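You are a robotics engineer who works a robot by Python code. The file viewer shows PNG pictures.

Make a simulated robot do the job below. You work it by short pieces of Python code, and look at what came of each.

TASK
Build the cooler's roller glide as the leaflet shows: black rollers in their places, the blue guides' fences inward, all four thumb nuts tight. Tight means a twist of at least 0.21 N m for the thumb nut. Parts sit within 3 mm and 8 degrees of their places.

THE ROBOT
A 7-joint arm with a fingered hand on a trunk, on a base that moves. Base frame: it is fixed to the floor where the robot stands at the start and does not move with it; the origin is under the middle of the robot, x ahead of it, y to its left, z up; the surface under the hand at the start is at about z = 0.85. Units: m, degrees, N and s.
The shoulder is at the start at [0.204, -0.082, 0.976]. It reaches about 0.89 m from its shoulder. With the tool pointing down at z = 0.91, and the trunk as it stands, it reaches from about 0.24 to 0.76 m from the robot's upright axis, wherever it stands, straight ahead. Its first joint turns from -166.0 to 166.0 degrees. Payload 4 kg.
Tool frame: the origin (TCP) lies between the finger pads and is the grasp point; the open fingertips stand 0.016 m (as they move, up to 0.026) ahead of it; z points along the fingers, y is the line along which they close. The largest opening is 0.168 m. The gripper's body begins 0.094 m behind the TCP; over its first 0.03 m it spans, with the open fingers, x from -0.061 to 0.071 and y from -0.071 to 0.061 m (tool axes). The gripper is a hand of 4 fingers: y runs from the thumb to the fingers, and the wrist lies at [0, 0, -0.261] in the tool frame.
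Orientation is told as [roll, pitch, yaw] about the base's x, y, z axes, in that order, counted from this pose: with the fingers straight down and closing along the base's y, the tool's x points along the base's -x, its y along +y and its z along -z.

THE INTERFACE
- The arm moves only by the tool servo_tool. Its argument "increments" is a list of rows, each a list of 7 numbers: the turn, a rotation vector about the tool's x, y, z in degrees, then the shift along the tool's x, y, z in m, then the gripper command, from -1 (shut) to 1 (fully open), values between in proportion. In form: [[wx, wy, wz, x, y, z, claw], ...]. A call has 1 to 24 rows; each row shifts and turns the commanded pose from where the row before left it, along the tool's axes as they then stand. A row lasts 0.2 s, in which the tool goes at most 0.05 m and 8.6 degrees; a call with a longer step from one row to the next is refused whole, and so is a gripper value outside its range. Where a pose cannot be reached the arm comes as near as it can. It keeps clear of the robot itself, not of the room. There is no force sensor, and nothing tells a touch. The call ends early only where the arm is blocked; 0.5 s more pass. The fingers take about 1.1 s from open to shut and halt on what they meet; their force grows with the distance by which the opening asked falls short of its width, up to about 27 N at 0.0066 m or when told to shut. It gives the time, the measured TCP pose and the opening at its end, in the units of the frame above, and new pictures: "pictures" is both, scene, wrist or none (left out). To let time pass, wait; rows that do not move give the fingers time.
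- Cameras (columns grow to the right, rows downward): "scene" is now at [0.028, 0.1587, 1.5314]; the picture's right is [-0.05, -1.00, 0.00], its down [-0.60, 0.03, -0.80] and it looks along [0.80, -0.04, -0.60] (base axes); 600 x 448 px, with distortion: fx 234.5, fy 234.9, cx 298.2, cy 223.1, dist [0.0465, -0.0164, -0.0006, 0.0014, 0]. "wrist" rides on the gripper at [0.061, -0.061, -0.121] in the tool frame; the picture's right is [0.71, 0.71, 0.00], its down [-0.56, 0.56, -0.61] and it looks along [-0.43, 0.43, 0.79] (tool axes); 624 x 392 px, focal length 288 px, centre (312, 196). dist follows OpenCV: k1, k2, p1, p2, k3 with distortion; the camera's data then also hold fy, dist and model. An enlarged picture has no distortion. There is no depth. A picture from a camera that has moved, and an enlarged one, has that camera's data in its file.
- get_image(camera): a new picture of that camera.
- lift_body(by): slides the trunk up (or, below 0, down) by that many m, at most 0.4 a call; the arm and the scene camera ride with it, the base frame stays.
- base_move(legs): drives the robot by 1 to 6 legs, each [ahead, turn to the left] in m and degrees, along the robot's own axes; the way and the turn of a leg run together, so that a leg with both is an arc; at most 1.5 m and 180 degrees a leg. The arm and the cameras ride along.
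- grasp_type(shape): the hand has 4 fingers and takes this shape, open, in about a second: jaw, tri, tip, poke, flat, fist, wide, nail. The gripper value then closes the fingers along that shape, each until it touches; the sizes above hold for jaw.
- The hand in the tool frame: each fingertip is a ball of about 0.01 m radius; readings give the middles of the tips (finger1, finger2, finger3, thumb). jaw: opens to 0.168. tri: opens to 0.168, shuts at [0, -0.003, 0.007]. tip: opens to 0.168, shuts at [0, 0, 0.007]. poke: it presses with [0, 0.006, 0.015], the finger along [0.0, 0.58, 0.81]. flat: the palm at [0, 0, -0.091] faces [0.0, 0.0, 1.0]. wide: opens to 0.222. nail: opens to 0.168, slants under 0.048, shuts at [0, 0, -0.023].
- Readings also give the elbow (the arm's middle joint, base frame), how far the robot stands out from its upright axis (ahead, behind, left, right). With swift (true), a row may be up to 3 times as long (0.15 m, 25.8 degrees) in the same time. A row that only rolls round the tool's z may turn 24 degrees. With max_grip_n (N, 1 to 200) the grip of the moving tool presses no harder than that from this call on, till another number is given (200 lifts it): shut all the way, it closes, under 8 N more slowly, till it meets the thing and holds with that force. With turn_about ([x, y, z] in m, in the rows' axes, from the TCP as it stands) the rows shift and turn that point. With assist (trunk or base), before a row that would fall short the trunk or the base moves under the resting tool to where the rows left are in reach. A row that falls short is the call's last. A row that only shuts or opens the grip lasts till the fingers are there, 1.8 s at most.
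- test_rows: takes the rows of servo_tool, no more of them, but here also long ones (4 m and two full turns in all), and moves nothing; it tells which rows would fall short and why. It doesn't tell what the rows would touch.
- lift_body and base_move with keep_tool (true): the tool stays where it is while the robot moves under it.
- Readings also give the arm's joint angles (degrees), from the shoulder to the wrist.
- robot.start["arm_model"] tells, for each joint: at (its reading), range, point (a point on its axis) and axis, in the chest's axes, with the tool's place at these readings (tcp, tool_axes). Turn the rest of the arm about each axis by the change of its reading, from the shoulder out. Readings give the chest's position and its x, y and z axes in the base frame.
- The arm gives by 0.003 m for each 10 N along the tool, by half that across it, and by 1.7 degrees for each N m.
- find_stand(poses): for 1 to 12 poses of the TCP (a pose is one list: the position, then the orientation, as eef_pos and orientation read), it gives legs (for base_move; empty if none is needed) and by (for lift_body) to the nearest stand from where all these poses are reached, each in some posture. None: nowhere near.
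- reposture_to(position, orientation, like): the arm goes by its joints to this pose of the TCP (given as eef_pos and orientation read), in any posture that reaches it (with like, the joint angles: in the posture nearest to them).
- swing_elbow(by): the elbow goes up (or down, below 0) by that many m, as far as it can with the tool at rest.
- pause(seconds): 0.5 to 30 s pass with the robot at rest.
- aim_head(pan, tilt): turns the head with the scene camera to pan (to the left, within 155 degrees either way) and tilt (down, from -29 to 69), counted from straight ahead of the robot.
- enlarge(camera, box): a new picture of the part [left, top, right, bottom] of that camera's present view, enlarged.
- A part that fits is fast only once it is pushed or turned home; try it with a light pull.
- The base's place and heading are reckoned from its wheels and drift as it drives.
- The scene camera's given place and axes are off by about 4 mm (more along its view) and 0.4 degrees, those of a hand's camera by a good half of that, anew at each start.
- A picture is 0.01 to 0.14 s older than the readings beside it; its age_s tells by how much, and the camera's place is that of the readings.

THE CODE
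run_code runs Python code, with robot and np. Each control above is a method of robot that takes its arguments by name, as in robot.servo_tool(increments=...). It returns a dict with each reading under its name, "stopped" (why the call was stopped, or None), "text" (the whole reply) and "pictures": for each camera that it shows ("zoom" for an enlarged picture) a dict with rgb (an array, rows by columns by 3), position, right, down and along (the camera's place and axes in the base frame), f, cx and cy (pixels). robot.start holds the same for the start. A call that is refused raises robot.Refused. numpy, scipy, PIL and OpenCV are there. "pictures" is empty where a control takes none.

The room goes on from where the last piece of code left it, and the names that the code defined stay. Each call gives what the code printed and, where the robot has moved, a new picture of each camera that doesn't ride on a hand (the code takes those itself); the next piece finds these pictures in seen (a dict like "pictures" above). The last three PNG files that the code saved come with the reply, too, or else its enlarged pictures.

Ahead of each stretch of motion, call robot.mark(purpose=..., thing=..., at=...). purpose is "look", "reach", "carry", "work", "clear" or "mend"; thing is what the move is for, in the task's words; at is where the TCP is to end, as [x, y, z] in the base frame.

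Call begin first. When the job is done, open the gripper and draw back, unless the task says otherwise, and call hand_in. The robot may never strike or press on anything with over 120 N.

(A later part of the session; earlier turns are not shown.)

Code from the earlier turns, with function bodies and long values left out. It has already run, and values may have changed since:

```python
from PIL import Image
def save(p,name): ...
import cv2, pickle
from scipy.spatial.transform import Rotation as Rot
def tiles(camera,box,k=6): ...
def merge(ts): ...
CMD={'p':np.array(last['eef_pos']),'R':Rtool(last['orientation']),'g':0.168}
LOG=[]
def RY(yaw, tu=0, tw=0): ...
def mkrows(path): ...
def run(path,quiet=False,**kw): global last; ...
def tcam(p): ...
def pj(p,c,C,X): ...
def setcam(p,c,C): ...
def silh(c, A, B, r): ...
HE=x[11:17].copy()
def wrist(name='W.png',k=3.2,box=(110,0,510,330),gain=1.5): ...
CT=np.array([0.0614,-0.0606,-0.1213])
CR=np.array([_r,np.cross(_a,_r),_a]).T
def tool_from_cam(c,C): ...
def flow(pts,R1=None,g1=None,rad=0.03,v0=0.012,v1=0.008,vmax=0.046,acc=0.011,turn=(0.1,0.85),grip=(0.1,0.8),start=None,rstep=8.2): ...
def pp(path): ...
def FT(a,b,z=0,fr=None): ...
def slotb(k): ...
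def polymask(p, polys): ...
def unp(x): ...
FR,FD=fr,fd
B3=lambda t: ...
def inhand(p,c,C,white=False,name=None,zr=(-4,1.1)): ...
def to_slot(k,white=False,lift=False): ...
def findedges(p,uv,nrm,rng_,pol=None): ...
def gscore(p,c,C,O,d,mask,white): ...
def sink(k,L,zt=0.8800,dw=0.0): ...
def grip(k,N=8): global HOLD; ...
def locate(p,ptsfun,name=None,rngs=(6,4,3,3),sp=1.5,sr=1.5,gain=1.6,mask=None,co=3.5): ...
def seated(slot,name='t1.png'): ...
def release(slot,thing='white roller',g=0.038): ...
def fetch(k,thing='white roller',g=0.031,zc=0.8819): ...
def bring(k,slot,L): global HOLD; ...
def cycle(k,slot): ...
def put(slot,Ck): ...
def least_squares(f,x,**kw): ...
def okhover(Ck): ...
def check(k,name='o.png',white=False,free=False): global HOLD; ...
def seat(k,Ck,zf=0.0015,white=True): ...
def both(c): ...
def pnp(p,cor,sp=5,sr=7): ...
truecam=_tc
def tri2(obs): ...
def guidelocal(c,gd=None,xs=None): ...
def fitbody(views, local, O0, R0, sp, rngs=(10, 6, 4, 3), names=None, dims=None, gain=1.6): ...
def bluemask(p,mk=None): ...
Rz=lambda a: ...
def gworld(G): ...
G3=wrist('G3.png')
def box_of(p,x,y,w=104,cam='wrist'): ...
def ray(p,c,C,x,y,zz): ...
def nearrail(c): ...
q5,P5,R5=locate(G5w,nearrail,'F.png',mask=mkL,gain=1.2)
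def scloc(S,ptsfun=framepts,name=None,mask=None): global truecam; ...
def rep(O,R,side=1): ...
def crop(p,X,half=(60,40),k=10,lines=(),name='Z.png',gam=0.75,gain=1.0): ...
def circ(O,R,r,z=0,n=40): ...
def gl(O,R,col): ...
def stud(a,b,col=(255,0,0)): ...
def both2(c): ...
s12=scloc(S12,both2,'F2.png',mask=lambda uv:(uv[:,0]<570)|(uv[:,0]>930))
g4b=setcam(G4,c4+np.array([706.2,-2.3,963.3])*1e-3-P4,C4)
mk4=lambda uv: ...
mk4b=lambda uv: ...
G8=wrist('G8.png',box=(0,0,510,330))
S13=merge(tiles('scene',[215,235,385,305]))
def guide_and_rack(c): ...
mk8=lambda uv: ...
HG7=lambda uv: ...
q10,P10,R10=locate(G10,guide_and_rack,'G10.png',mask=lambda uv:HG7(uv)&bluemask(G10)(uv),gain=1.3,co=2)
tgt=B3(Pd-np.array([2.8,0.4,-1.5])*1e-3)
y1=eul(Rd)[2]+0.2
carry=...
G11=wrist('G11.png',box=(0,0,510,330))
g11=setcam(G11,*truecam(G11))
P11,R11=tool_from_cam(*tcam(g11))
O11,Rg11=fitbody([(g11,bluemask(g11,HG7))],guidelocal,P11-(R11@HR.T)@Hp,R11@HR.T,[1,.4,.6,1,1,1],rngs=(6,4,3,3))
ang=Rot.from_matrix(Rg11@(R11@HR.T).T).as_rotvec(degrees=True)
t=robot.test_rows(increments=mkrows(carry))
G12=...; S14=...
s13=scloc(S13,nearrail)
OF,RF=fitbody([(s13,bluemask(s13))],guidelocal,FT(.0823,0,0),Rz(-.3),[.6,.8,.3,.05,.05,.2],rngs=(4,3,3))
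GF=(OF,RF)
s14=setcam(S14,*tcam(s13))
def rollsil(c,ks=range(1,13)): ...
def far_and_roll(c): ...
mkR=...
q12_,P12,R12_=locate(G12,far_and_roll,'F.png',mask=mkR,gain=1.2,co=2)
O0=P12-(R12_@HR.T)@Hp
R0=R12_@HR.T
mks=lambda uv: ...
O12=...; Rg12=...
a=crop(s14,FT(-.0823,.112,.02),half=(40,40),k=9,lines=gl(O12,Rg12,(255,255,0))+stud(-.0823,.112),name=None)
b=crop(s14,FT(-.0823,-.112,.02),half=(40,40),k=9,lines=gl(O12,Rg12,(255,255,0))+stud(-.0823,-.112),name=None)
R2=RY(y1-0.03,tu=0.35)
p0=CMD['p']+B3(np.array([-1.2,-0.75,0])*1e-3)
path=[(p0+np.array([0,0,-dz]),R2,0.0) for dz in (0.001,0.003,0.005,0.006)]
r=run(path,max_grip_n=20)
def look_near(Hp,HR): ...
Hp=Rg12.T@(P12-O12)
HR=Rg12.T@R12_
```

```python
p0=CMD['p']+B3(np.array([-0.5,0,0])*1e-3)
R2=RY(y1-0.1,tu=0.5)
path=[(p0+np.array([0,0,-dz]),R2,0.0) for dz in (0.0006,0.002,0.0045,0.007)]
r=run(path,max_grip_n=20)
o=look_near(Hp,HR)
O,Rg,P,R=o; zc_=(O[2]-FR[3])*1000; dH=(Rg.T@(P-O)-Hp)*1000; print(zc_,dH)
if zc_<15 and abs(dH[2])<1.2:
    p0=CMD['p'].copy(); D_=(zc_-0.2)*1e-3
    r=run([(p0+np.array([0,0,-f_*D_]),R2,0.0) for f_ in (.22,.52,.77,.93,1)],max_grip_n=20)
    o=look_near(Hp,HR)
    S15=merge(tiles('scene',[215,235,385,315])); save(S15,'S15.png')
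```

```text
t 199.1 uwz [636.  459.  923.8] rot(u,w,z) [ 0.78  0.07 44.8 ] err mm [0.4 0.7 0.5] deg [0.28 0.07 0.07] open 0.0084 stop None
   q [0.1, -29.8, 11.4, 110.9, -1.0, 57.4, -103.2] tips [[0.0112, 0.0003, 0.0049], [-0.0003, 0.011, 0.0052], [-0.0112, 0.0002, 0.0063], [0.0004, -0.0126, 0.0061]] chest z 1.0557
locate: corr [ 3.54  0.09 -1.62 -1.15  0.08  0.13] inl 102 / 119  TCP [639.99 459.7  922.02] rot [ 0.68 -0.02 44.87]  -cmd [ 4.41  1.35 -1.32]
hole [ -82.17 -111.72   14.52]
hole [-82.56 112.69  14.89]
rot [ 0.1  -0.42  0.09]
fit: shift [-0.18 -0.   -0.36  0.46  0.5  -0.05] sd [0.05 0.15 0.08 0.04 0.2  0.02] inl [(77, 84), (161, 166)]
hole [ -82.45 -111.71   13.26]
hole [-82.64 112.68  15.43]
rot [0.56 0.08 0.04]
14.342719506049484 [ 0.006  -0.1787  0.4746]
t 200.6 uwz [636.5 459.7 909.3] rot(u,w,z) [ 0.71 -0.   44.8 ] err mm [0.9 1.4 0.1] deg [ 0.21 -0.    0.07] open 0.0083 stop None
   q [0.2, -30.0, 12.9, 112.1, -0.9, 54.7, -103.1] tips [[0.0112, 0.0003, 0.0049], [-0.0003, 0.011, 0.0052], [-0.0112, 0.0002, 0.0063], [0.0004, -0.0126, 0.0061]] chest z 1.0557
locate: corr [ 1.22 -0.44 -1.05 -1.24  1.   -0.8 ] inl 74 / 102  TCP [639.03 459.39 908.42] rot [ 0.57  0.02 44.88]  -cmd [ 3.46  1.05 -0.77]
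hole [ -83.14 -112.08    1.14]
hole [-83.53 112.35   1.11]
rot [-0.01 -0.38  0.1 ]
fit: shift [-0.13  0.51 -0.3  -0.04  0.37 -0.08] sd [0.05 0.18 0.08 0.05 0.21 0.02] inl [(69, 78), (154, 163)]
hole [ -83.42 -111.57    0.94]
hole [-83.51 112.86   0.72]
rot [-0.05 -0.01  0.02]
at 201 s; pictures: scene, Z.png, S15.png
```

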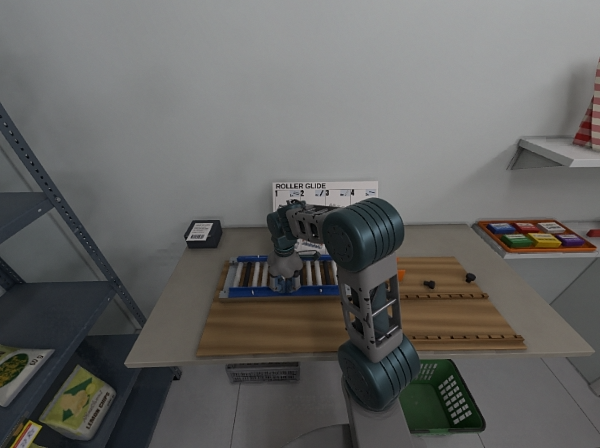

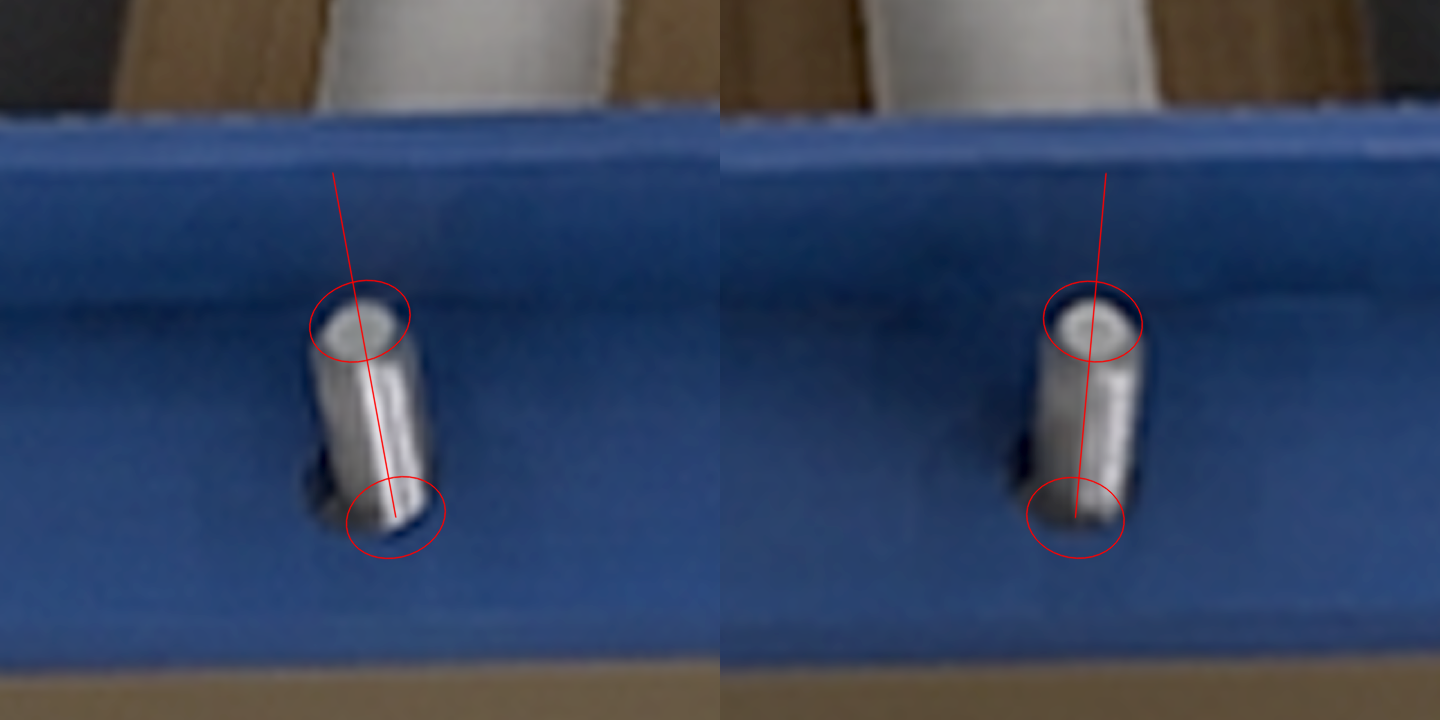

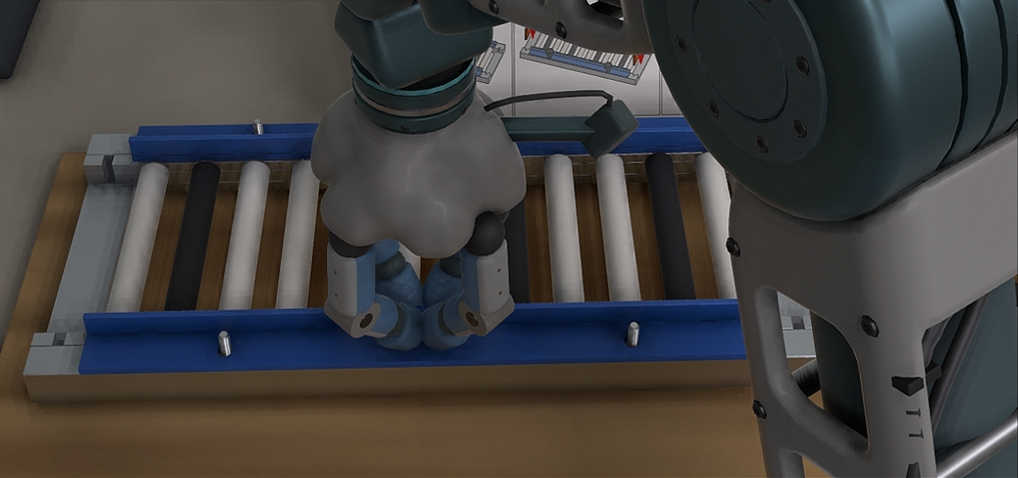

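```python
print(CT,CR,HE)
def toolray(p,x,y):
    Cn=CR@Rot.from_rotvec(HE[3:]*1e-3).as_matrix(); cn=CT+CR@HE[:3]*1e-3
    return cn,Cn@np.array([(x-p['cx'])/p['f'],(y-p['cy'])/p['f'],1])
for nm,p,pts in (('G8',G8,[(652,428),(1343,437)]),('G12',G12,[(721,472),(1277,479)])):
    for (x,y) in pts:
        c_,d_=toolray(p,x,y)
        for off in (0.009,0.010,0.011,0.012):
            if x<1000: t_=(off-c_[0])/d_[0]
            else: t_=(-off-c_[1])/d_[1]
            print(nm,x,off,np.round((c_+d_*t_)*1000,1))
for c_,r_ in LOG:
    if r_.get('shape') in ('tip','nail','tri'): print(r_['time_s'],r_['shape'],c_['g'],r_['opening'],r_['fingertips'])
s15=setcam(S15,*tcam(s13))
crop(s15,o[2]+[0,0,.03],half=(130,110),k=5,name='Z.png');
```

```text
[ 0.0614 -0.0606 -0.1213] [[ 0.7074 -0.5581 -0.4338]
 [ 0.7069  0.5582  0.4344]
 [-0.0003 -0.6139  0.7893]] [-0.3607  0.2872  0.3641 -2.3193  1.1301 -0.5102]
G8 652 0.009 [  9.  -56.1 -38.9]
G8 652 0.01 [ 10.  -56.2 -40.5]
G8 652 0.011 [ 11.  -56.2 -42.1]
G8 652 0.012 [ 12.  -56.3 -43.7]
G8 1343 0.009 [ 56.1  -9.  -40.7]
G8 1343 0.01 [ 56.2 -10.  -42.2]
G8 1343 0.011 [ 56.3 -11.  -43.8]
G8 1343 0.012 [ 56.3 -12.  -45.4]
G12 721 0.009 [  9.  -48.4 -37.7]
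G12 721 0.01 [ 10.  -48.6 -39.3]
G12 721 0.011 [ 11.  -48.9 -40.9]
G12 721 0.012 [ 12.  -49.1 -42.6]
G12 1277 0.009 [ 48.9  -9.  -39.6]
G12 1277 0.01 [ 49.1 -10.  -41.2]
G12 1277 0.011 [ 49.3 -11.  -42.8]
G12 1277 0.012 [ 49.5 -12.  -44.4]
11.4 tip 0.144 0.144 [[0.1236, 0.0002, -0.0127], [0.0005, 0.0796, 0.0072], [-0.124, 0.0005, -0.013], [-0.0008, -0.0807, 0.0074]]
12.9 tip 0.135 0.1338 [[0.1237, -0.0002, -0.0119], [0.0001, 0.076, 0.0061], [-0.124, 0.0005, -0.013], [0.0, -0.0766, 0.0062]]
13.6 tip 0.114 0.1214 [[0.1233, -0.0002, -0.0128], [0.0003, 0.0703, 0.0068], [-0.1237, -0.0001, -0.0126], [-0.0008, -0.0704, 0.0072]]
14.9 tip 0.114 0.1143 [[0.1239, -0.0002, -0.0114], [0.0001, 0.0658, 0.0069], [-0.1233, -0.0006, -0.0128], [-0.0004, -0.0663, 0.0077]]
18.0 tip 0.018000000000000002 0.0214 [[0.123, -0.0003, -0.0119], [-0.0004, 0.0182, 0.006], [-0.1226, 0.0001, -0.0112], [0.0003, -0.0186, 0.0061]]
19.1 tip 0.018 0.0183 [[0.1243, -0.0002, -0.013], [-0.0004, 0.0182, 0.006], [-0.1237, 0.0002, -0.0124], [-0.0002, -0.0183, 0.0057]]
20.3 tip 0.006 0.0125 [[0.1131, 0.0002, -0.0041], [0.0001, 0.0151, 0.0059], [-0.1143, -0.0003, -0.0037], [0.0003, -0.0145, 0.0059]]
21.5 tip 0.006 0.0119 [[0.0978, -0.0004, 0.0055], [-0.0001, 0.015, 0.0063], [-0.0984, 0.0003, 0.0048], [0.0003, -0.0145, 0.0059]]
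24.3 tip 0.006 0.0119 [[0.0978, -0.0004, 0.0055], [-0.0001, 0.015, 0.0063], [-0.0966, 0.0006, 0.004], [0.0003, -0.0145, 0.0059]]
24.8 tip 0.0102 0.0119 [[0.0978, -0.0004, 0.0055], [-0.0001, 0.015, 0.0063], [-0.0966, 0.0006, 0.004], [0.0003, -0.0145, 0.0059]]
25.5 tip 0.0102 0.0119 [[0.0978, -0.0004, 0.0055], [-0.0001, 0.015, 0.0063], [-0.0966, 0.0006, 0.004], [0.0003, -0.0145, 0.0059]]
26.6 tip 0.019 0.0179 [[0.1147, 0.0001, -0.0062], [0.0003, 0.0191, 0.0067], [-0.1178, -0.0001, -0.0085], [0.0001, -0.0184, 0.0079]]
29.2 tip 0.019 0.0179 [[0.1236, 0.0, -0.0132], [0.0003, 0.0191, 0.0067], [-0.124, 0.0003, -0.0134], [0.0001, -0.0184, 0.0079]]
30.3 tip 0.019 0.0179 [[0.1236, 0.0, -0.0132], [0.0003, 0.0191, 0.0067], [-0.124, 0.0003, -0.0134], [0.0001, -0.0184, 0.0079]]
at 201 s; pictures: Z.png
```

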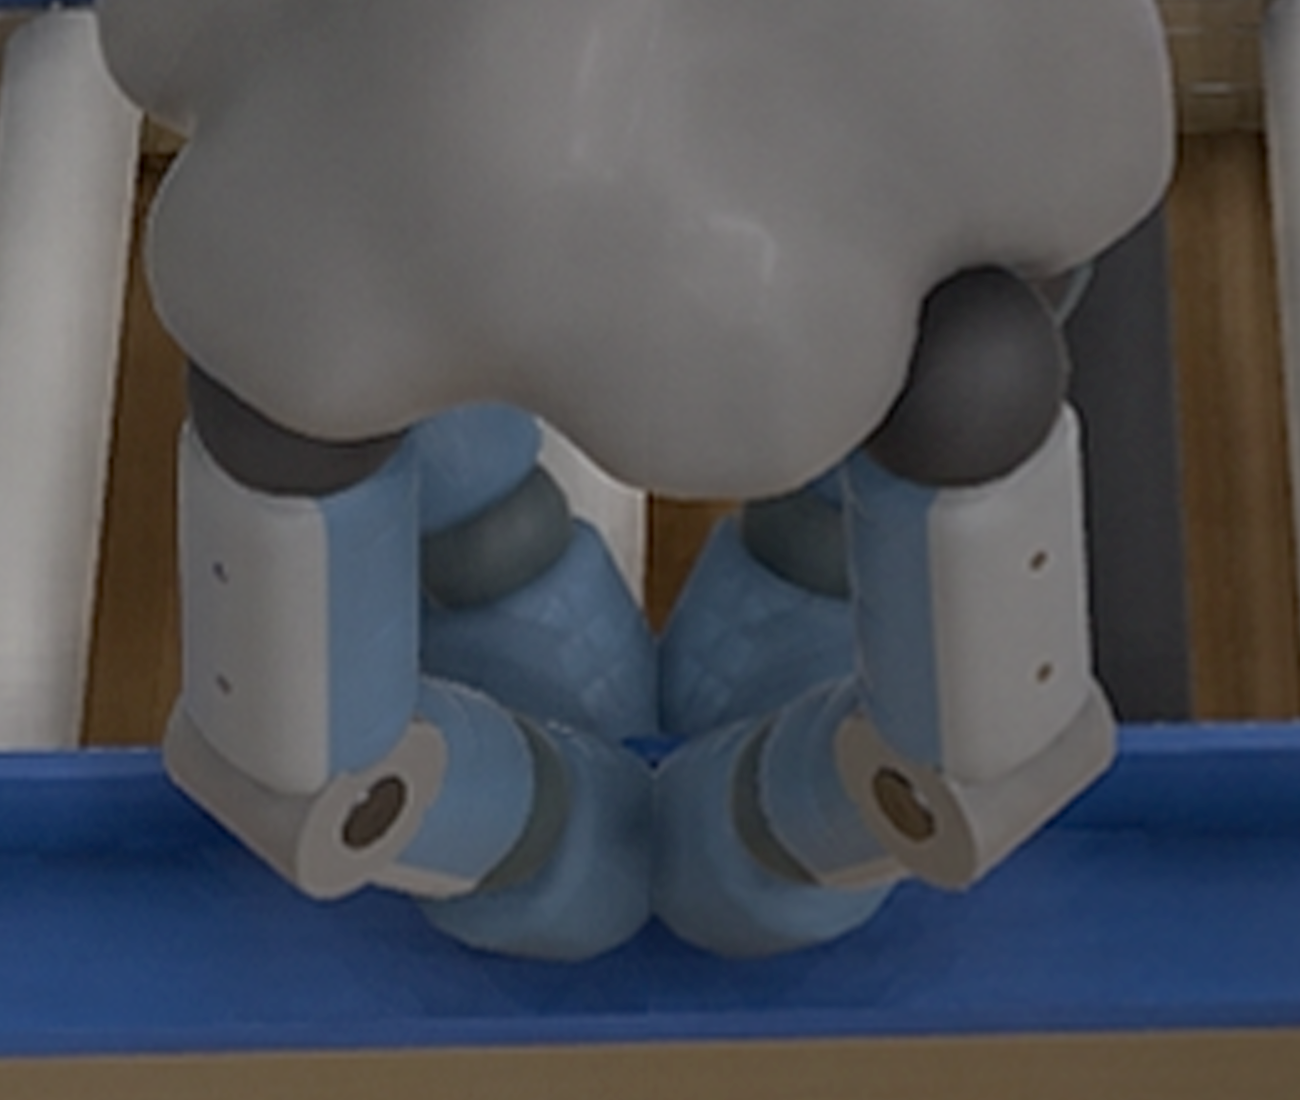

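```python
def rayT(p,x,y):
    c,C=tcam(p); d=C@np.array([(x-p['cx'])/p['f'],(y-p['cy'])/p['f'],1]); return c,d/np.linalg.norm(d)
def triT(obs):
    A=np.zeros((3,3));b=np.zeros(3);L=[rayT(*o_) for o_ in obs]
    for c,d in L: M=np.eye(3)-np.outer(d,d); A+=M; b+=M@c
    X=np.linalg.solve(A,b); return X,max(np.linalg.norm(np.cross(X-c,d)) for c,d in L)*1000
def onT(p,x,y,z):
    c,d=rayT(p,x,y); return c+d*(z-c[2])/d[2]
for a,b in [((1509,194),(402,72)),((1603,299),(417,42)),((1391,404),(460,85)),((1464,501),(476,54)),((1862,772),(472+20,0))][:4]:
    X,e=triT([(q5,*a),(s13,*b)]); print(np.round(X*1000,1),round(e,2))
ims=[crop(g4b,np.array([.682,-.192,.875]),half=(60,65),k=5,name=None,gam=.5),
     crop(s12,np.array([.682,-.192,.875]),half=(45,46),k=7,name=None,gam=.5)[:644],
     crop(q10,np.array([.655,-.040,.872]),half=(130,130),k=3,name=None,gam=.5)]
H=max(i.shape[0] for i in ims); Image.fromarray(np.hstack([np.pad(i,((0,H-i.shape[0]),(0,0),(0,0))) for i in ims])).save('Z.png')
```

```text
[857.  476.8 896.7] 0.09
[867.  466.1 914.8] 0.15
[850.5 437.5 889.5] 0.08
[861.  426.3 907.8] 0.18
at 201 s; pictures: none, as the robot has not moved
```

```python
Image.fromarray(np.hstack([np.pad(i,((0,H-i.shape[0]),(0,0),(0,0))) for i in ims[:2]])).save('Z1.png'); Image.fromarray(ims[2]).save('Z2.png')
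```

```text
at 201 s; pictures: Z1.png, Z2.png
```

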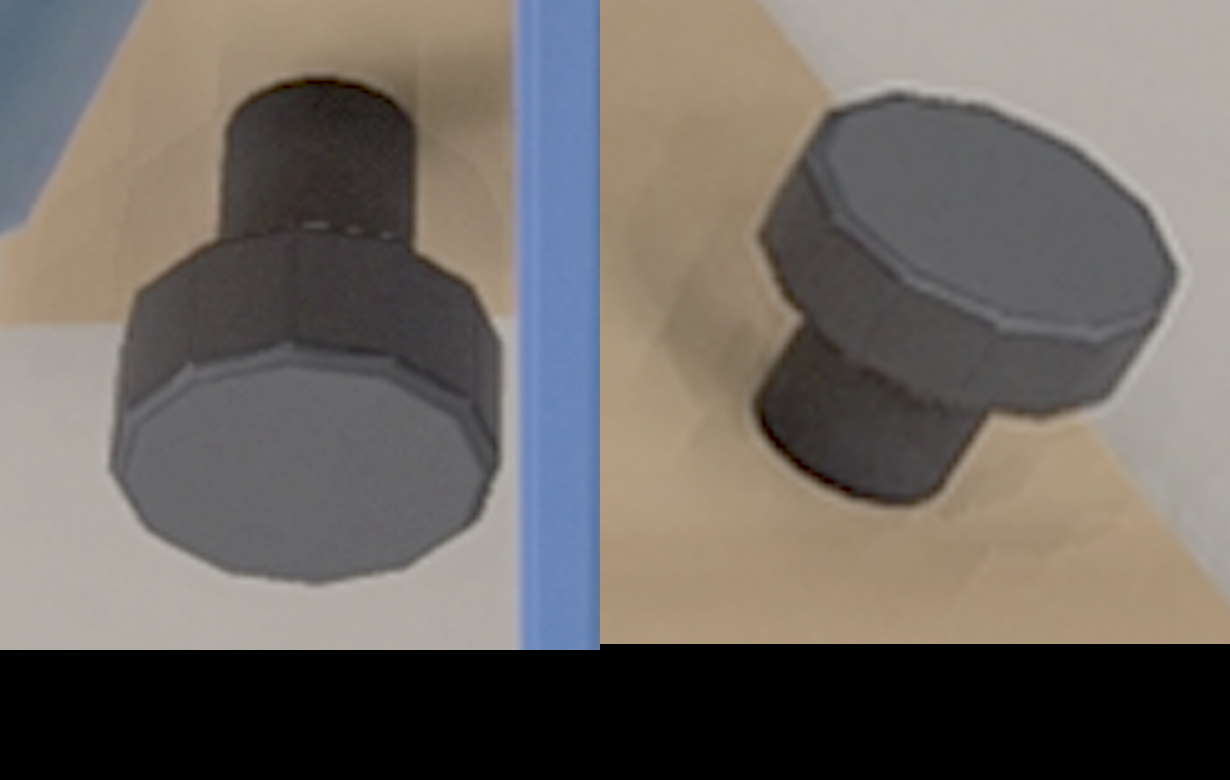

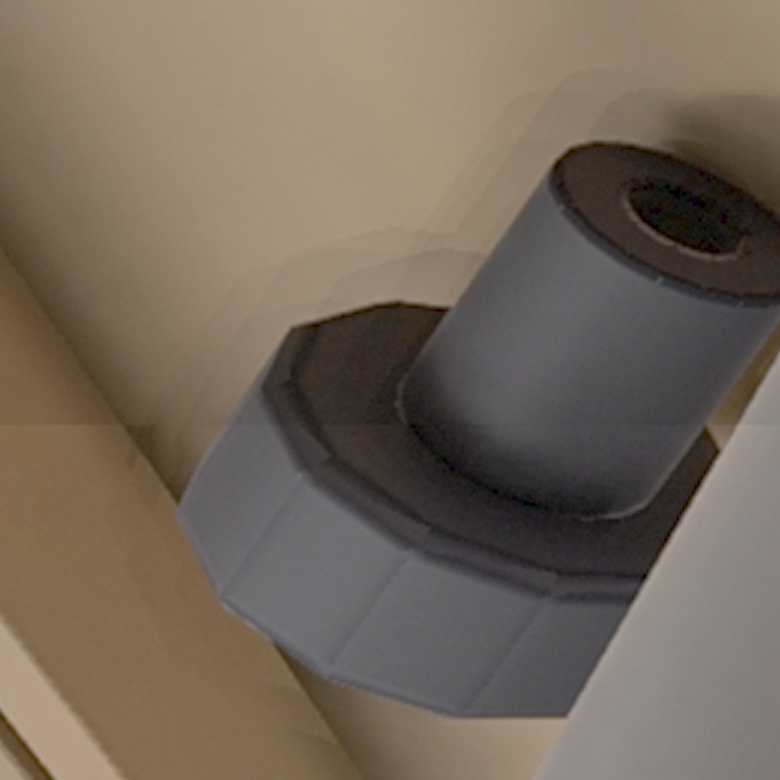

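```python
ND=dict(R=.0141,z0=.019,z1=.0294,rs=.007,c=.0008)
def nutverts(nd):
    a=np.arange(12)*np.pi/6; R,c=nd['R'],nd['c']
    H=np.vstack([np.stack([r_*np.cos(a),r_*np.sin(a),np.full(12,z_)],-1) for r_,z_ in ((R-c,nd['z0']),(R,nd['z0']+c),(R,nd['z1']-c),(R-c,nd['z1']))])
    a=np.arange(32)*np.pi/16
    S=np.vstack([np.stack([r_*np.cos(a),r_*np.sin(a),np.full(32,z_)],-1) for r_,z_ in ((nd['rs']-.0003,0),(nd['rs'],.0003),(nd['rs'],nd['z0']))])
    return np.vstack([H,S])
def nutsil(p,c,C,V,sp=5):
    uv=pj(p,c,C,V); hs=[]
    for idx in (np.arange(48),np.arange(48,len(V))):
        h=cv2.convexHull(uv[idx].astype(np.float32),returnPoints=False)[:,0]; hs.append(idx[h])
    I=[];J=[];T=[];N=[]
    for k,h in enumerate(hs):
        oth=uv[hs[1-k]].astype(np.float32); cen=uv[h].mean(0); acc=0
        for i,j in zip(h,np.roll(h,-1)):
            d=uv[j]-uv[i]; L=np.linalg.norm(d)
            if L<1e-6: continue
            n=np.array([d[1],-d[0]])/L; n*=np.sign(n@(uv[i]-cen))
            t=sp-acc
            while t<L:
                q=uv[i]+d*t/L
                if cv2.pointPolygonTest(oth,(float(q[0]),float(q[1])),True)<-3: I.append(i);J.append(j);T.append(t/L);N.append(n)
                t+=sp
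            acc=(L-(t-sp))
    return np.array(I),np.array(J),np.array(T),np.array(N)
def nutfit(views,O0,R0,sp=(2,2,.05,.02,.02,20),rngs=(8,5,3,3),dims=(),name=None,phase=True,quiet=False,nd0=None,thr=0.05):
    nd0=ND if nd0 is None else nd0; sp=np.r_[sp,[1.]*len(dims)]
    def un(x):
        nd=dict(nd0)
        for i,k in enumerate(dims): nd[k]+=x[6+i]*1e-3
        R=Rot.from_rotvec(np.radians([x[3],x[4],0])).as_matrix()@R0@Rz(x[5]); O=O0+x[:3]*1e-3
        return O,R,nd,O+nutverts(nd)@R.T
    def go(x,rngs):
        for rng_ in rngs:
            V=un(x)[3]; obs=[]
            for p,mk in views:
                c,C=tcam(p); I,J,T,N=nutsil(p,c,C,V,3 if p['f']>1300 else 5); uv=pj(p,c,C,V); q=uv[I]+(uv[J]-uv[I])*T[:,None]
                e,ok,b=findedges(p,q,N,rng_ if p['f']<1300 else max(2.5,rng_*.5),np.full(len(q),3)); ok&=b>thr
                if mk: ok&=mk(q)
                obs.append((p,c,C,I[ok],J[ok],T[ok],N[ok],e[ok]))
            def rs(x):
                V=un(x)[3]; out=[]
                for p,c,C,I,J,T,N,e in obs:
                    uv=pj(p,c,C,V); out.append(((uv[I]+(uv[J]-uv[I])*T[:,None]-e)*N).sum(1))
                return out
            sg=max(.6,rng_/4)
            def f(x):
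                d=np.concatenate(rs(x))/sg; return np.r_[np.sign(d)*np.sqrt(np.log1p(d*d))*0.7,x/sp]
            s=least_squares(f,x,max_nfev=20); x=s.x
        d=np.concatenate(rs(x)); return x,np.log1p((d/.6)**2).mean() if len(d) else 9,s,rs(x),obs
    x=go(np.zeros(len(sp)),rngs[:2])[0]; best=[]
    for ph in ((-10,0,10) if phase else (0,)):
        y=x.copy(); y[5]=ph if phase else y[5]; best.append(go(y,rngs[2:]))
    x,sc,s,res,obs=min(best,key=lambda t:t[1]); O,R,nd,V=un(x)
    if not quiet: print('nut: O',np.round(O*1000,2),'axis',np.round(R[:,2],3),'shift',np.round(x,2),'sd',np.round(np.sqrt(np.diag(np.linalg.inv(s.jac.T@s.jac)))[:6],2),'inl',[(int((np.abs(r_)<1.2).sum()),len(r_)) for r_ in res],'sc',round(sc,2))
    if name:
        ims=[]
        for (p,c,C,I,J,T,N,e),r_ in zip(obs,res):
            uv=pj(p,c,C,V); cen=(uv.max(0)+uv.min(0))/2; hw=(uv.max(0)-uv.min(0)).max()*.75; k=600/(2*hw); x0=cen-hw
            im=cv2.warpAffine(p['rgb'],np.array([[k,0,-x0[0]*k],[0,k,-x0[1]*k]]),(600,600),flags=cv2.INTER_CUBIC); im=(255*(im/255.)**.55).astype(np.uint8).copy()
            for q,d in zip(uv[I]+(uv[J]-uv[I])*T[:,None],r_): cv2.circle(im,tuple(np.round((q-x0)*k).astype(int)),2,(0,255,0) if abs(d)<1.2 else (255,0,0),-1)
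            for q in uv[24:36]: cv2.circle(im,tuple(np.round((q-x0)*k).astype(int)),2,(255,255,0),-1)
            ims.append(im)
        Image.fromarray(np.hstack(ims[:3])).save(name)
    return (O,R,nd) if dims else (O,R)
O4,R4n,nd=nutfit([(g4b,None),(s12,None)],np.array([.682,-.192,.86]),np.eye(3),dims=('R','z0','z1','rs'),name='Z1.png'); print(nd)
N1=nutfit([(s13,None),(s12,lambda uv:uv[:,0]>915)],np.array([.6493,.1718,.86]),np.eye(3),nd0=nd,name='Z2.png')
N2=nutfit([(s12,None)],np.array([.6489,.1241,.86]),np.eye(3),nd0=nd)
```

```text
nut: O [ 682.44 -192.37  859.98] axis [ 0. -0.  1.] shift [ 0.44 -0.37 -0.02  0.    0.   -0.13 -0.18 -1.08 -1.88  0.43] sd [0.08 0.17 0.05 0.02 0.02 2.1 ] inl [(39, 42), (37, 58)] sc 0.83
{'R': np.float64(0.013915203996071783), 'z0': np.float64(0.017919209097735422), 'z1': np.float64(0.0275158510646889), 'rs': np.float64(0.007434319212650106), 'c': 0.0008}
nut: O [650.4  171.47 860.  ] axis [ 0. -0.  1.] shift [ 1.1  -0.33  0.    0.    0.    0.9 ] sd [0.22 0.15 0.05 0.02 0.02 3.49] inl [(33, 46), (23, 33)] sc 1.15
nut: O [649.7 123.1 860. ] axis [ 0. -0.  1.] shift [  0.8   -1.     0.     0.     0.   -11.46] sd [0.23 0.16 0.05 0.02 0.02 3.1 ] inl [(40, 54)] sc 0.85
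at 201 s; pictures: Z1.png, Z2.png
```

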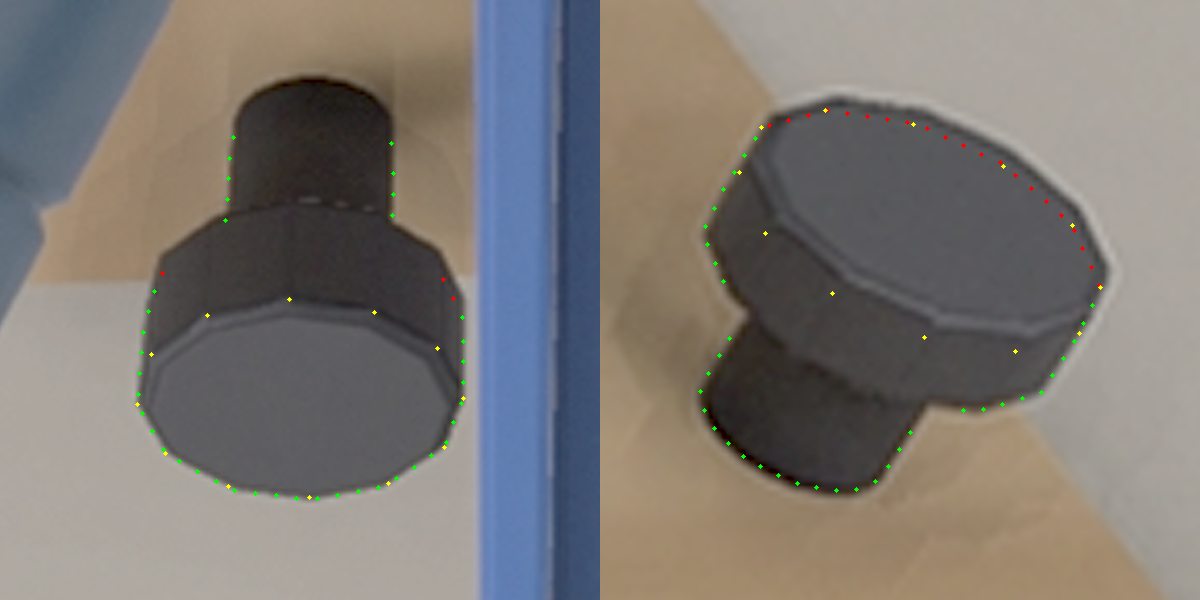

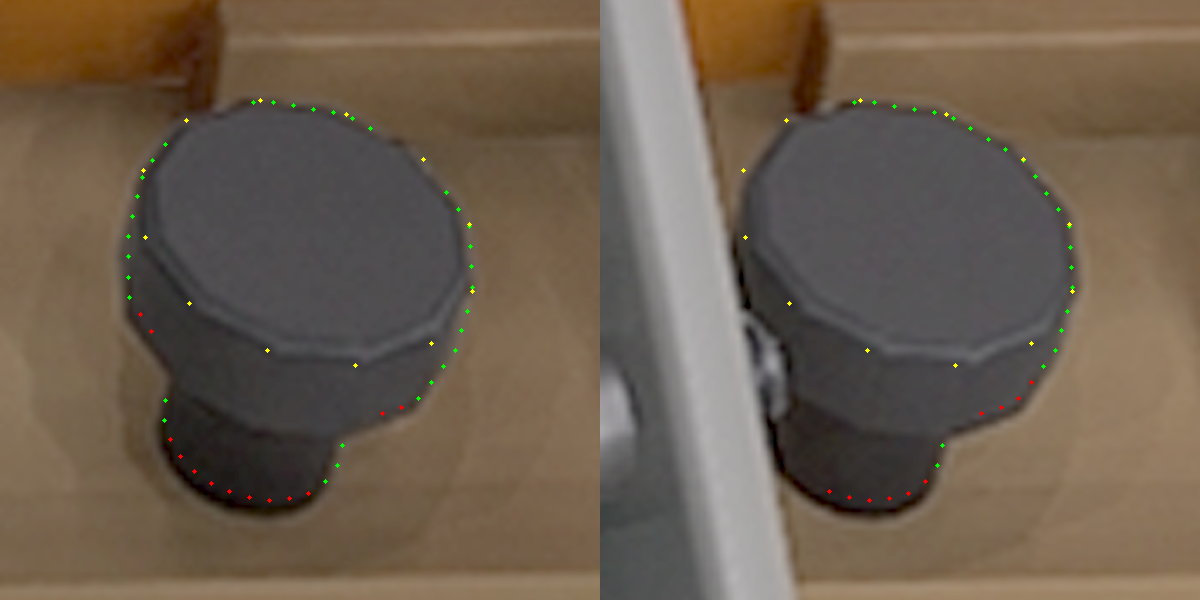

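```python
ND=dict(R=.0140,z0=.018,z1=.030,rs=.0075,c=.0008)
O4,R4n,nd=nutfit([(s12,None)],np.array([.682,-.192,.86]),np.eye(3),dims=('R','z0','z1','rs'),rngs=(8,6,5,3)); print({k:round(v*1000,2) for k,v in nd.items()})
O2,R2n,nd=nutfit([(s12,None)],np.array([.6489,.1241,.86]),np.eye(3),dims=('R','z0','z1','rs'),rngs=(8,6,5,3)); print({k:round(v*1000,2) for k,v in nd.items()})
O1n,R1n,nd=nutfit([(s13,None)],np.array([.6493,.1718,.86]),np.eye(3),dims=('R','z0','z1','rs'),rngs=(8,6,5,3),name='Z2.png'); print({k:round(v*1000,2) for k,v in nd.items()})
E,e=triT([(q10,412,598),(setcam(G3,*truecam(G3)),471,660)]); print(np.round(E*1000,1),e)
print(np.round(onT(s12,1243,342,.867)*1000,1),np.round(onT(s12,1301,354,.877)*1000,1))
```

```text
nut: O [ 681.94 -191.94  860.  ] axis [0. 0. 1.] shift [-0.06  0.06 -0.   -0.    0.    0.3  -0.19  0.27 -0.02 -0.14] sd [0.27 0.31 0.05 0.02 0.02 3.47] inl [(59, 59)] sc 0.04
{'R': np.float64(13.81), 'z0': np.float64(18.27), 'z1': np.float64(29.98), 'rs': np.float64(7.36), 'c': 0.8}
nut: O [647.96 124.13 860.  ] axis [0. 0. 1.] shift [ -0.94   0.03  -0.    -0.     0.   -11.21  -0.18   0.19   0.1   -0.16] sd [0.35 0.22 0.05 0.02 0.02 3.15] inl [(56, 56)] sc 0.04
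{'R': np.float64(13.82), 'z0': np.float64(18.19), 'z1': np.float64(30.1), 'rs': np.float64(7.34), 'c': 0.8}
nut: O [648.73 172.61 860.  ] axis [0. 0. 1.] shift [-0.57  0.81 -0.   -0.    0.    5.4  -0.29 -0.    0.26 -0.17] sd [0.35 0.2  0.05 0.02 0.02 3.71] inl [(48, 48)] sc 0.05
{'R': np.float64(13.71), 'z0': np.float64(18.0), 'z1': np.float64(30.26), 'rs': np.float64(7.33), 'c': 0.8}
[669.6 -34.1 860.8] 1.0641854305338305
[672.9 -29.4 867. ] [655.1 -52.4 877. ]
at 201 s; pictures: Z2.png
```

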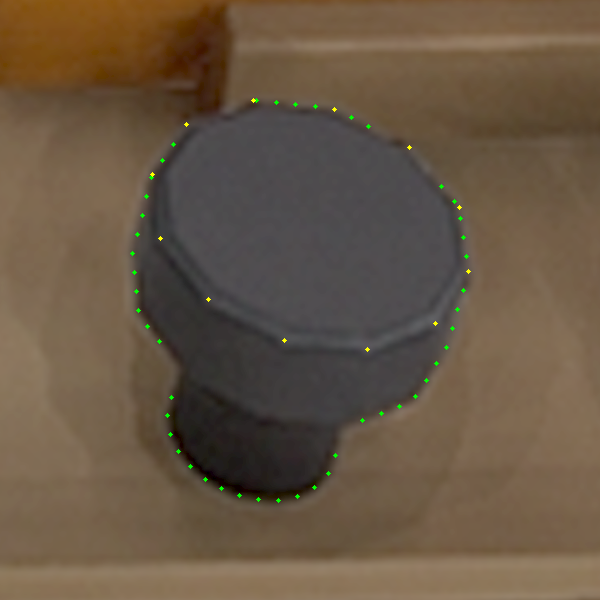

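```python
ND=dict(R=.0139,z0=.018,z1=.030,rs=.0074,c=.0008)
robot.mark(purpose='clear',thing='second blue guide',at=[float(x) for x in CMD['p']+[0,0,0.04]])
r=run([(CMD['p'],CMD['R'],0.023)]*2,quiet=True)
print(r['opening'],r['fingertips'])
tgt=B3(np.array([681.9-0.3,-191.9+0.3,916])*1e-3)
robot.mark(purpose='reach',thing='thumb nut',at=[float(x) for x in B3(np.array([681.9,-191.9,892.5])*1e-3)])
a=CMD['p'].copy(); a[2]=0.960; b=tgt.copy(); b[2]=0.960
path=flow([a,b,tgt],RY(-45),0.040,rad=0.025,v0=0.008,v1=0.007,turn=(0.15,0.85),grip=(0.33,0.331))
pp(path)
t=robot.test_rows(increments=mkrows(path)); print(t['text'])
r=run(path)
H1=wrist('H1.png')
S16=merge(tiles('scene',[215,235,500,315])); save(S16,'S16.png')
```

```text
0.0247 [[0.0211, 0.0002, 0.0062], [-0.0001, 0.0211, 0.0065], [-0.0207, -0.0005, 0.0067], [-0.0002, -0.0209, 0.0059]]
21 rows
[[ 636.  636.  637.  640.  643.  646.  649.  652.  655.  658.  661.  665.  668.  671.  674.  677.  679.  681.  682.  682.  682.]
 [ 458.  458.  440.  401.  357.  313.  269.  225.  181.  137.   93.   49.    5.  -39.  -83. -125. -159. -185. -192. -192. -192.]
 [ 919.  939.  959.  960.  960.  960.  960.  960.  960.  960.  960.  960.  960.  960.  960.  960.  960.  954.  936.  922.  916.]]
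every row is in reach
fingertips at the last pose, as now bent (base frame): [[0.632, -0.278, 0.909], [0.661, -0.283, 0.908], [0.656, -0.312, 0.908], [0.627, -0.308, 0.909]]
t 206.5 uwz [ 682.9 -189.1  915.3] rot(u,w,z) [  0.07   0.07 -45.1 ] err mm [ 1.3  2.5 -0.7] deg [ 0.07  0.07 -0.1 ] open 0.0405 stop None
   q [41.0, 3.5, 54.6, 43.1, -0.9, 82.4, -87.3] tips [[0.0285, -0.0001, 0.0065], [0.0, 0.029, 0.0071], [-0.0305, 0.0001, 0.0065], [-0.0004, -0.0291, 0.0052]] chest z 1.0557
at 206 s; pictures: scene, H1.png, S16.png
```

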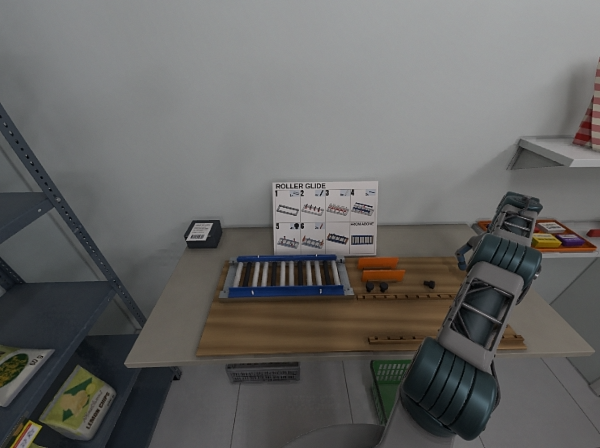

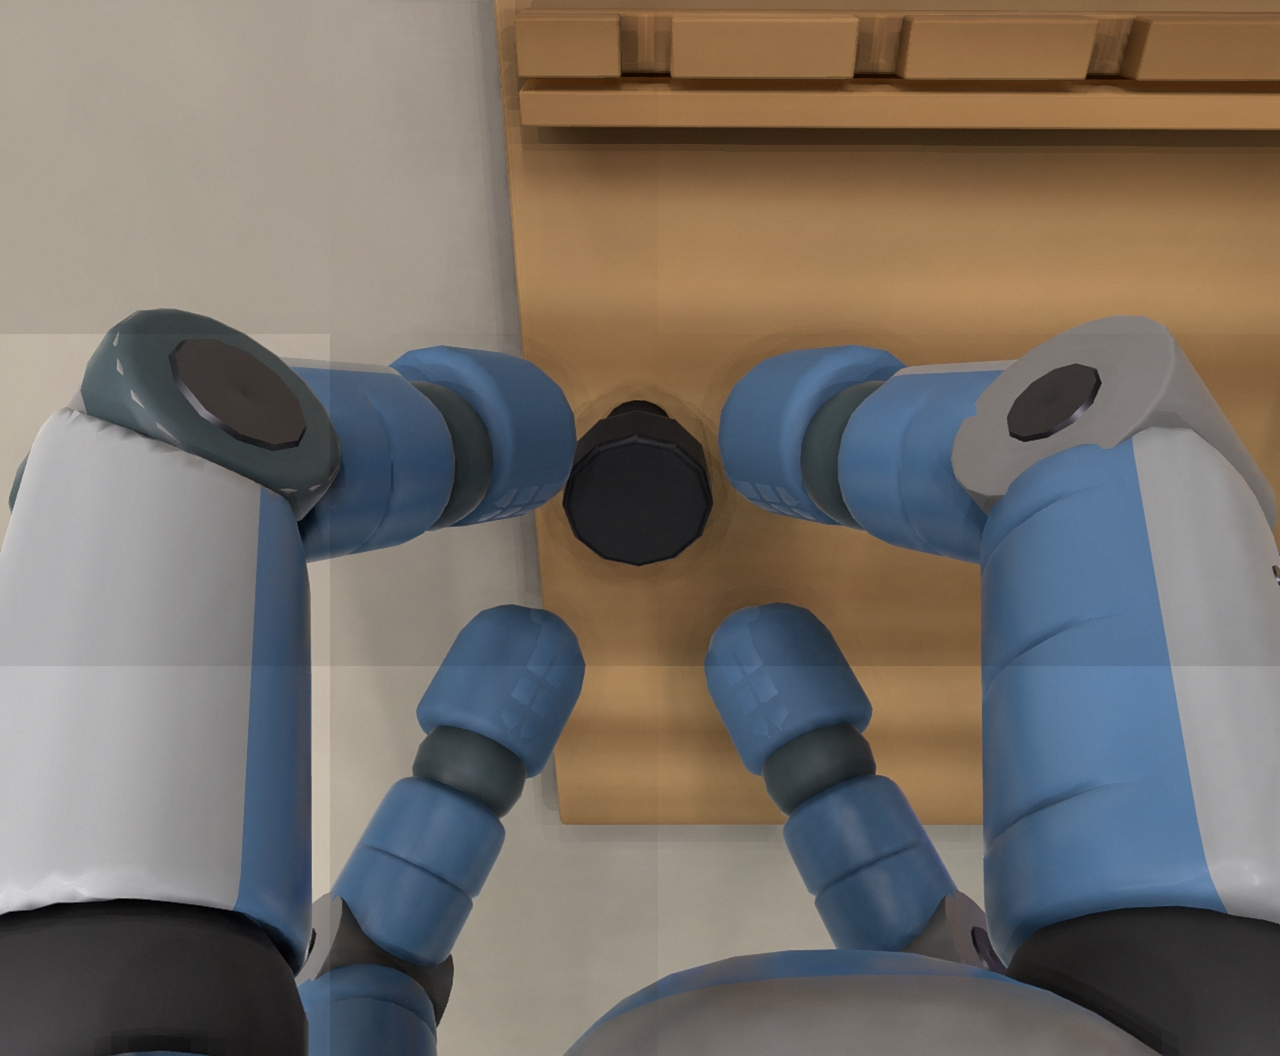

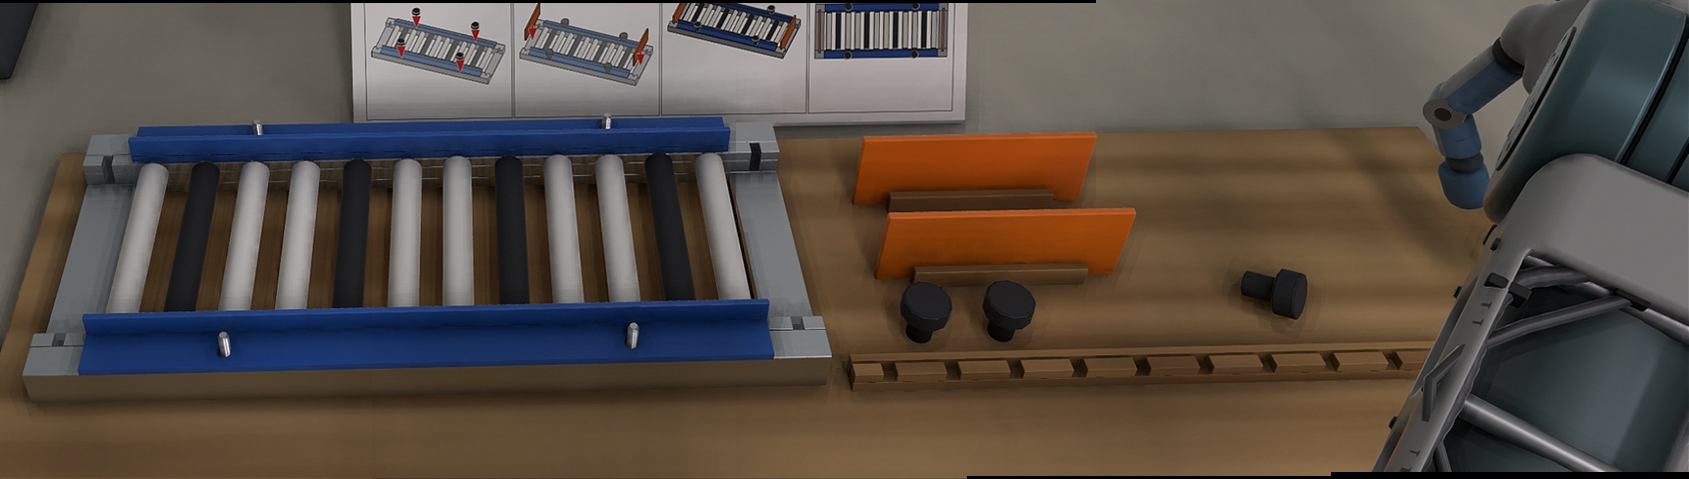

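```python
def nutrel(p,O0,R0=np.eye(3),sp=(3,3,1.0,.02,.02,20),mask=None,name='Z1.png',rngs=(14,8,4,3),phase=True):
    q=setcam(p,*truecam(p)); P,R=tool_from_cam(*tcam(q))
    O,Rn=nutfit([(q,mask)],O0,R0,sp=sp,name=name,rngs=rngs,phase=phase)
    print('TCP',np.round(P*1000,2),'nut head centre - TCP',np.round((O+Rn[:,2]*.024-P)*1000,2),'phase',round(np.degrees(np.arctan2(Rn[1,0],Rn[0,0])),1))
    return O,Rn,P,R
o=nutrel(H1,np.array([.6819,-.1919,.86]))
```

```text
nut: O [ 683.2  -190.21  858.77] axis [ 0. -0.  1.] shift [ 1.3   1.69 -1.23  0.    0.    0.29] sd [0.15 0.04 0.26 0.02 0.02 0.81] inl [(83, 92)] sc 0.48
TCP [ 682.08 -189.06  915.25] nut head centre - TCP [  1.12  -1.15 -32.47] phase 0.3
at 206 s; pictures: Z1.png
```

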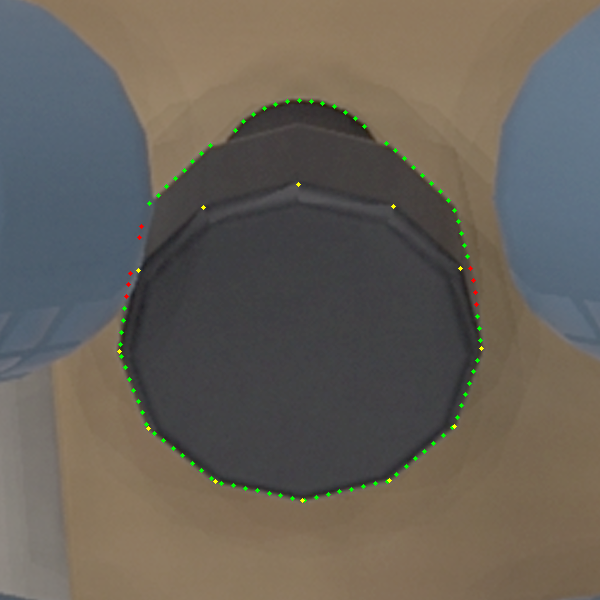

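```python
ND=dict(R=.0138,z0=.018,z1=.030,rs=.00735,c=.0008)
p0=CMD['p']+B3(np.array([0.4,-0.9,0])*1e-3); R2=RY(-44.8)
r=run([(p0+np.array([0,0,-dz]),R2,0.040) for dz in (0.005,0.012,0.018,0.0217,0.023)],quiet=True)
H2=wrist(None)
o=nutrel(H2,o[0]+[-.0005,0,.0012],o[1],phase=False)
d=(o[0]+o[1][:,2]*.024-o[2])*1000
if np.hypot(d[0],d[1])<1.3 and -10.2<d[2]<-6:
    r=run([(CMD['p'],R2,0.0)]*2,max_grip_n=12)
    H3=wrist('H3.png')
    o=nutrel(H3,o[0],o[1],sp=(2,2,1,2,2,20),phase=False,name='Z2.png',rngs=(8,5,3,3))
```

```text
nut: O [ 682.81 -191.04  859.59] axis [0. 0. 1.] shift [ 0.12 -0.83 -0.38 -0.    0.    0.04] sd [0.12 0.03 0.18 0.02 0.02 0.68] inl [(104, 108)] sc 0.33
TCP [ 683.35 -191.09  891.91] nut head centre - TCP [-0.53  0.05 -8.32] phase 0.3
t 209.2 uwz [ 683.7 -191.4  891.6] rot(u,w,z) [  0.07   0.07 -45.1 ] err mm [ 1.7  1.1 -1.4] deg [ 0.07  0.07 -0.3 ] open 0.0249 stop None
   q [40.9, 3.6, 55.8, 45.6, -0.5, 78.7, -87.7] tips [[0.0201, 0.0005, 0.0072], [0.0002, 0.0204, 0.0054], [-0.0205, 0.0001, 0.0063], [-0.0006, -0.021, 0.0065]] chest z 1.0557
nut: O [ 683.03 -191.22  859.92] axis [ 0.018 -0.021  1.   ] shift [ 0.21 -0.18  0.33  1.18  1.02 -1.67] sd [0.2  0.14 0.41 0.35 0.57 1.16] inl [(52, 63)] sc 0.69
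TCP [ 683.38 -191.22  891.92] nut head centre - TCP [ 0.08 -0.5  -8.01] phase -1.3
at 209 s; pictures: scene, Z1.png, H3.png, Z2.png
```

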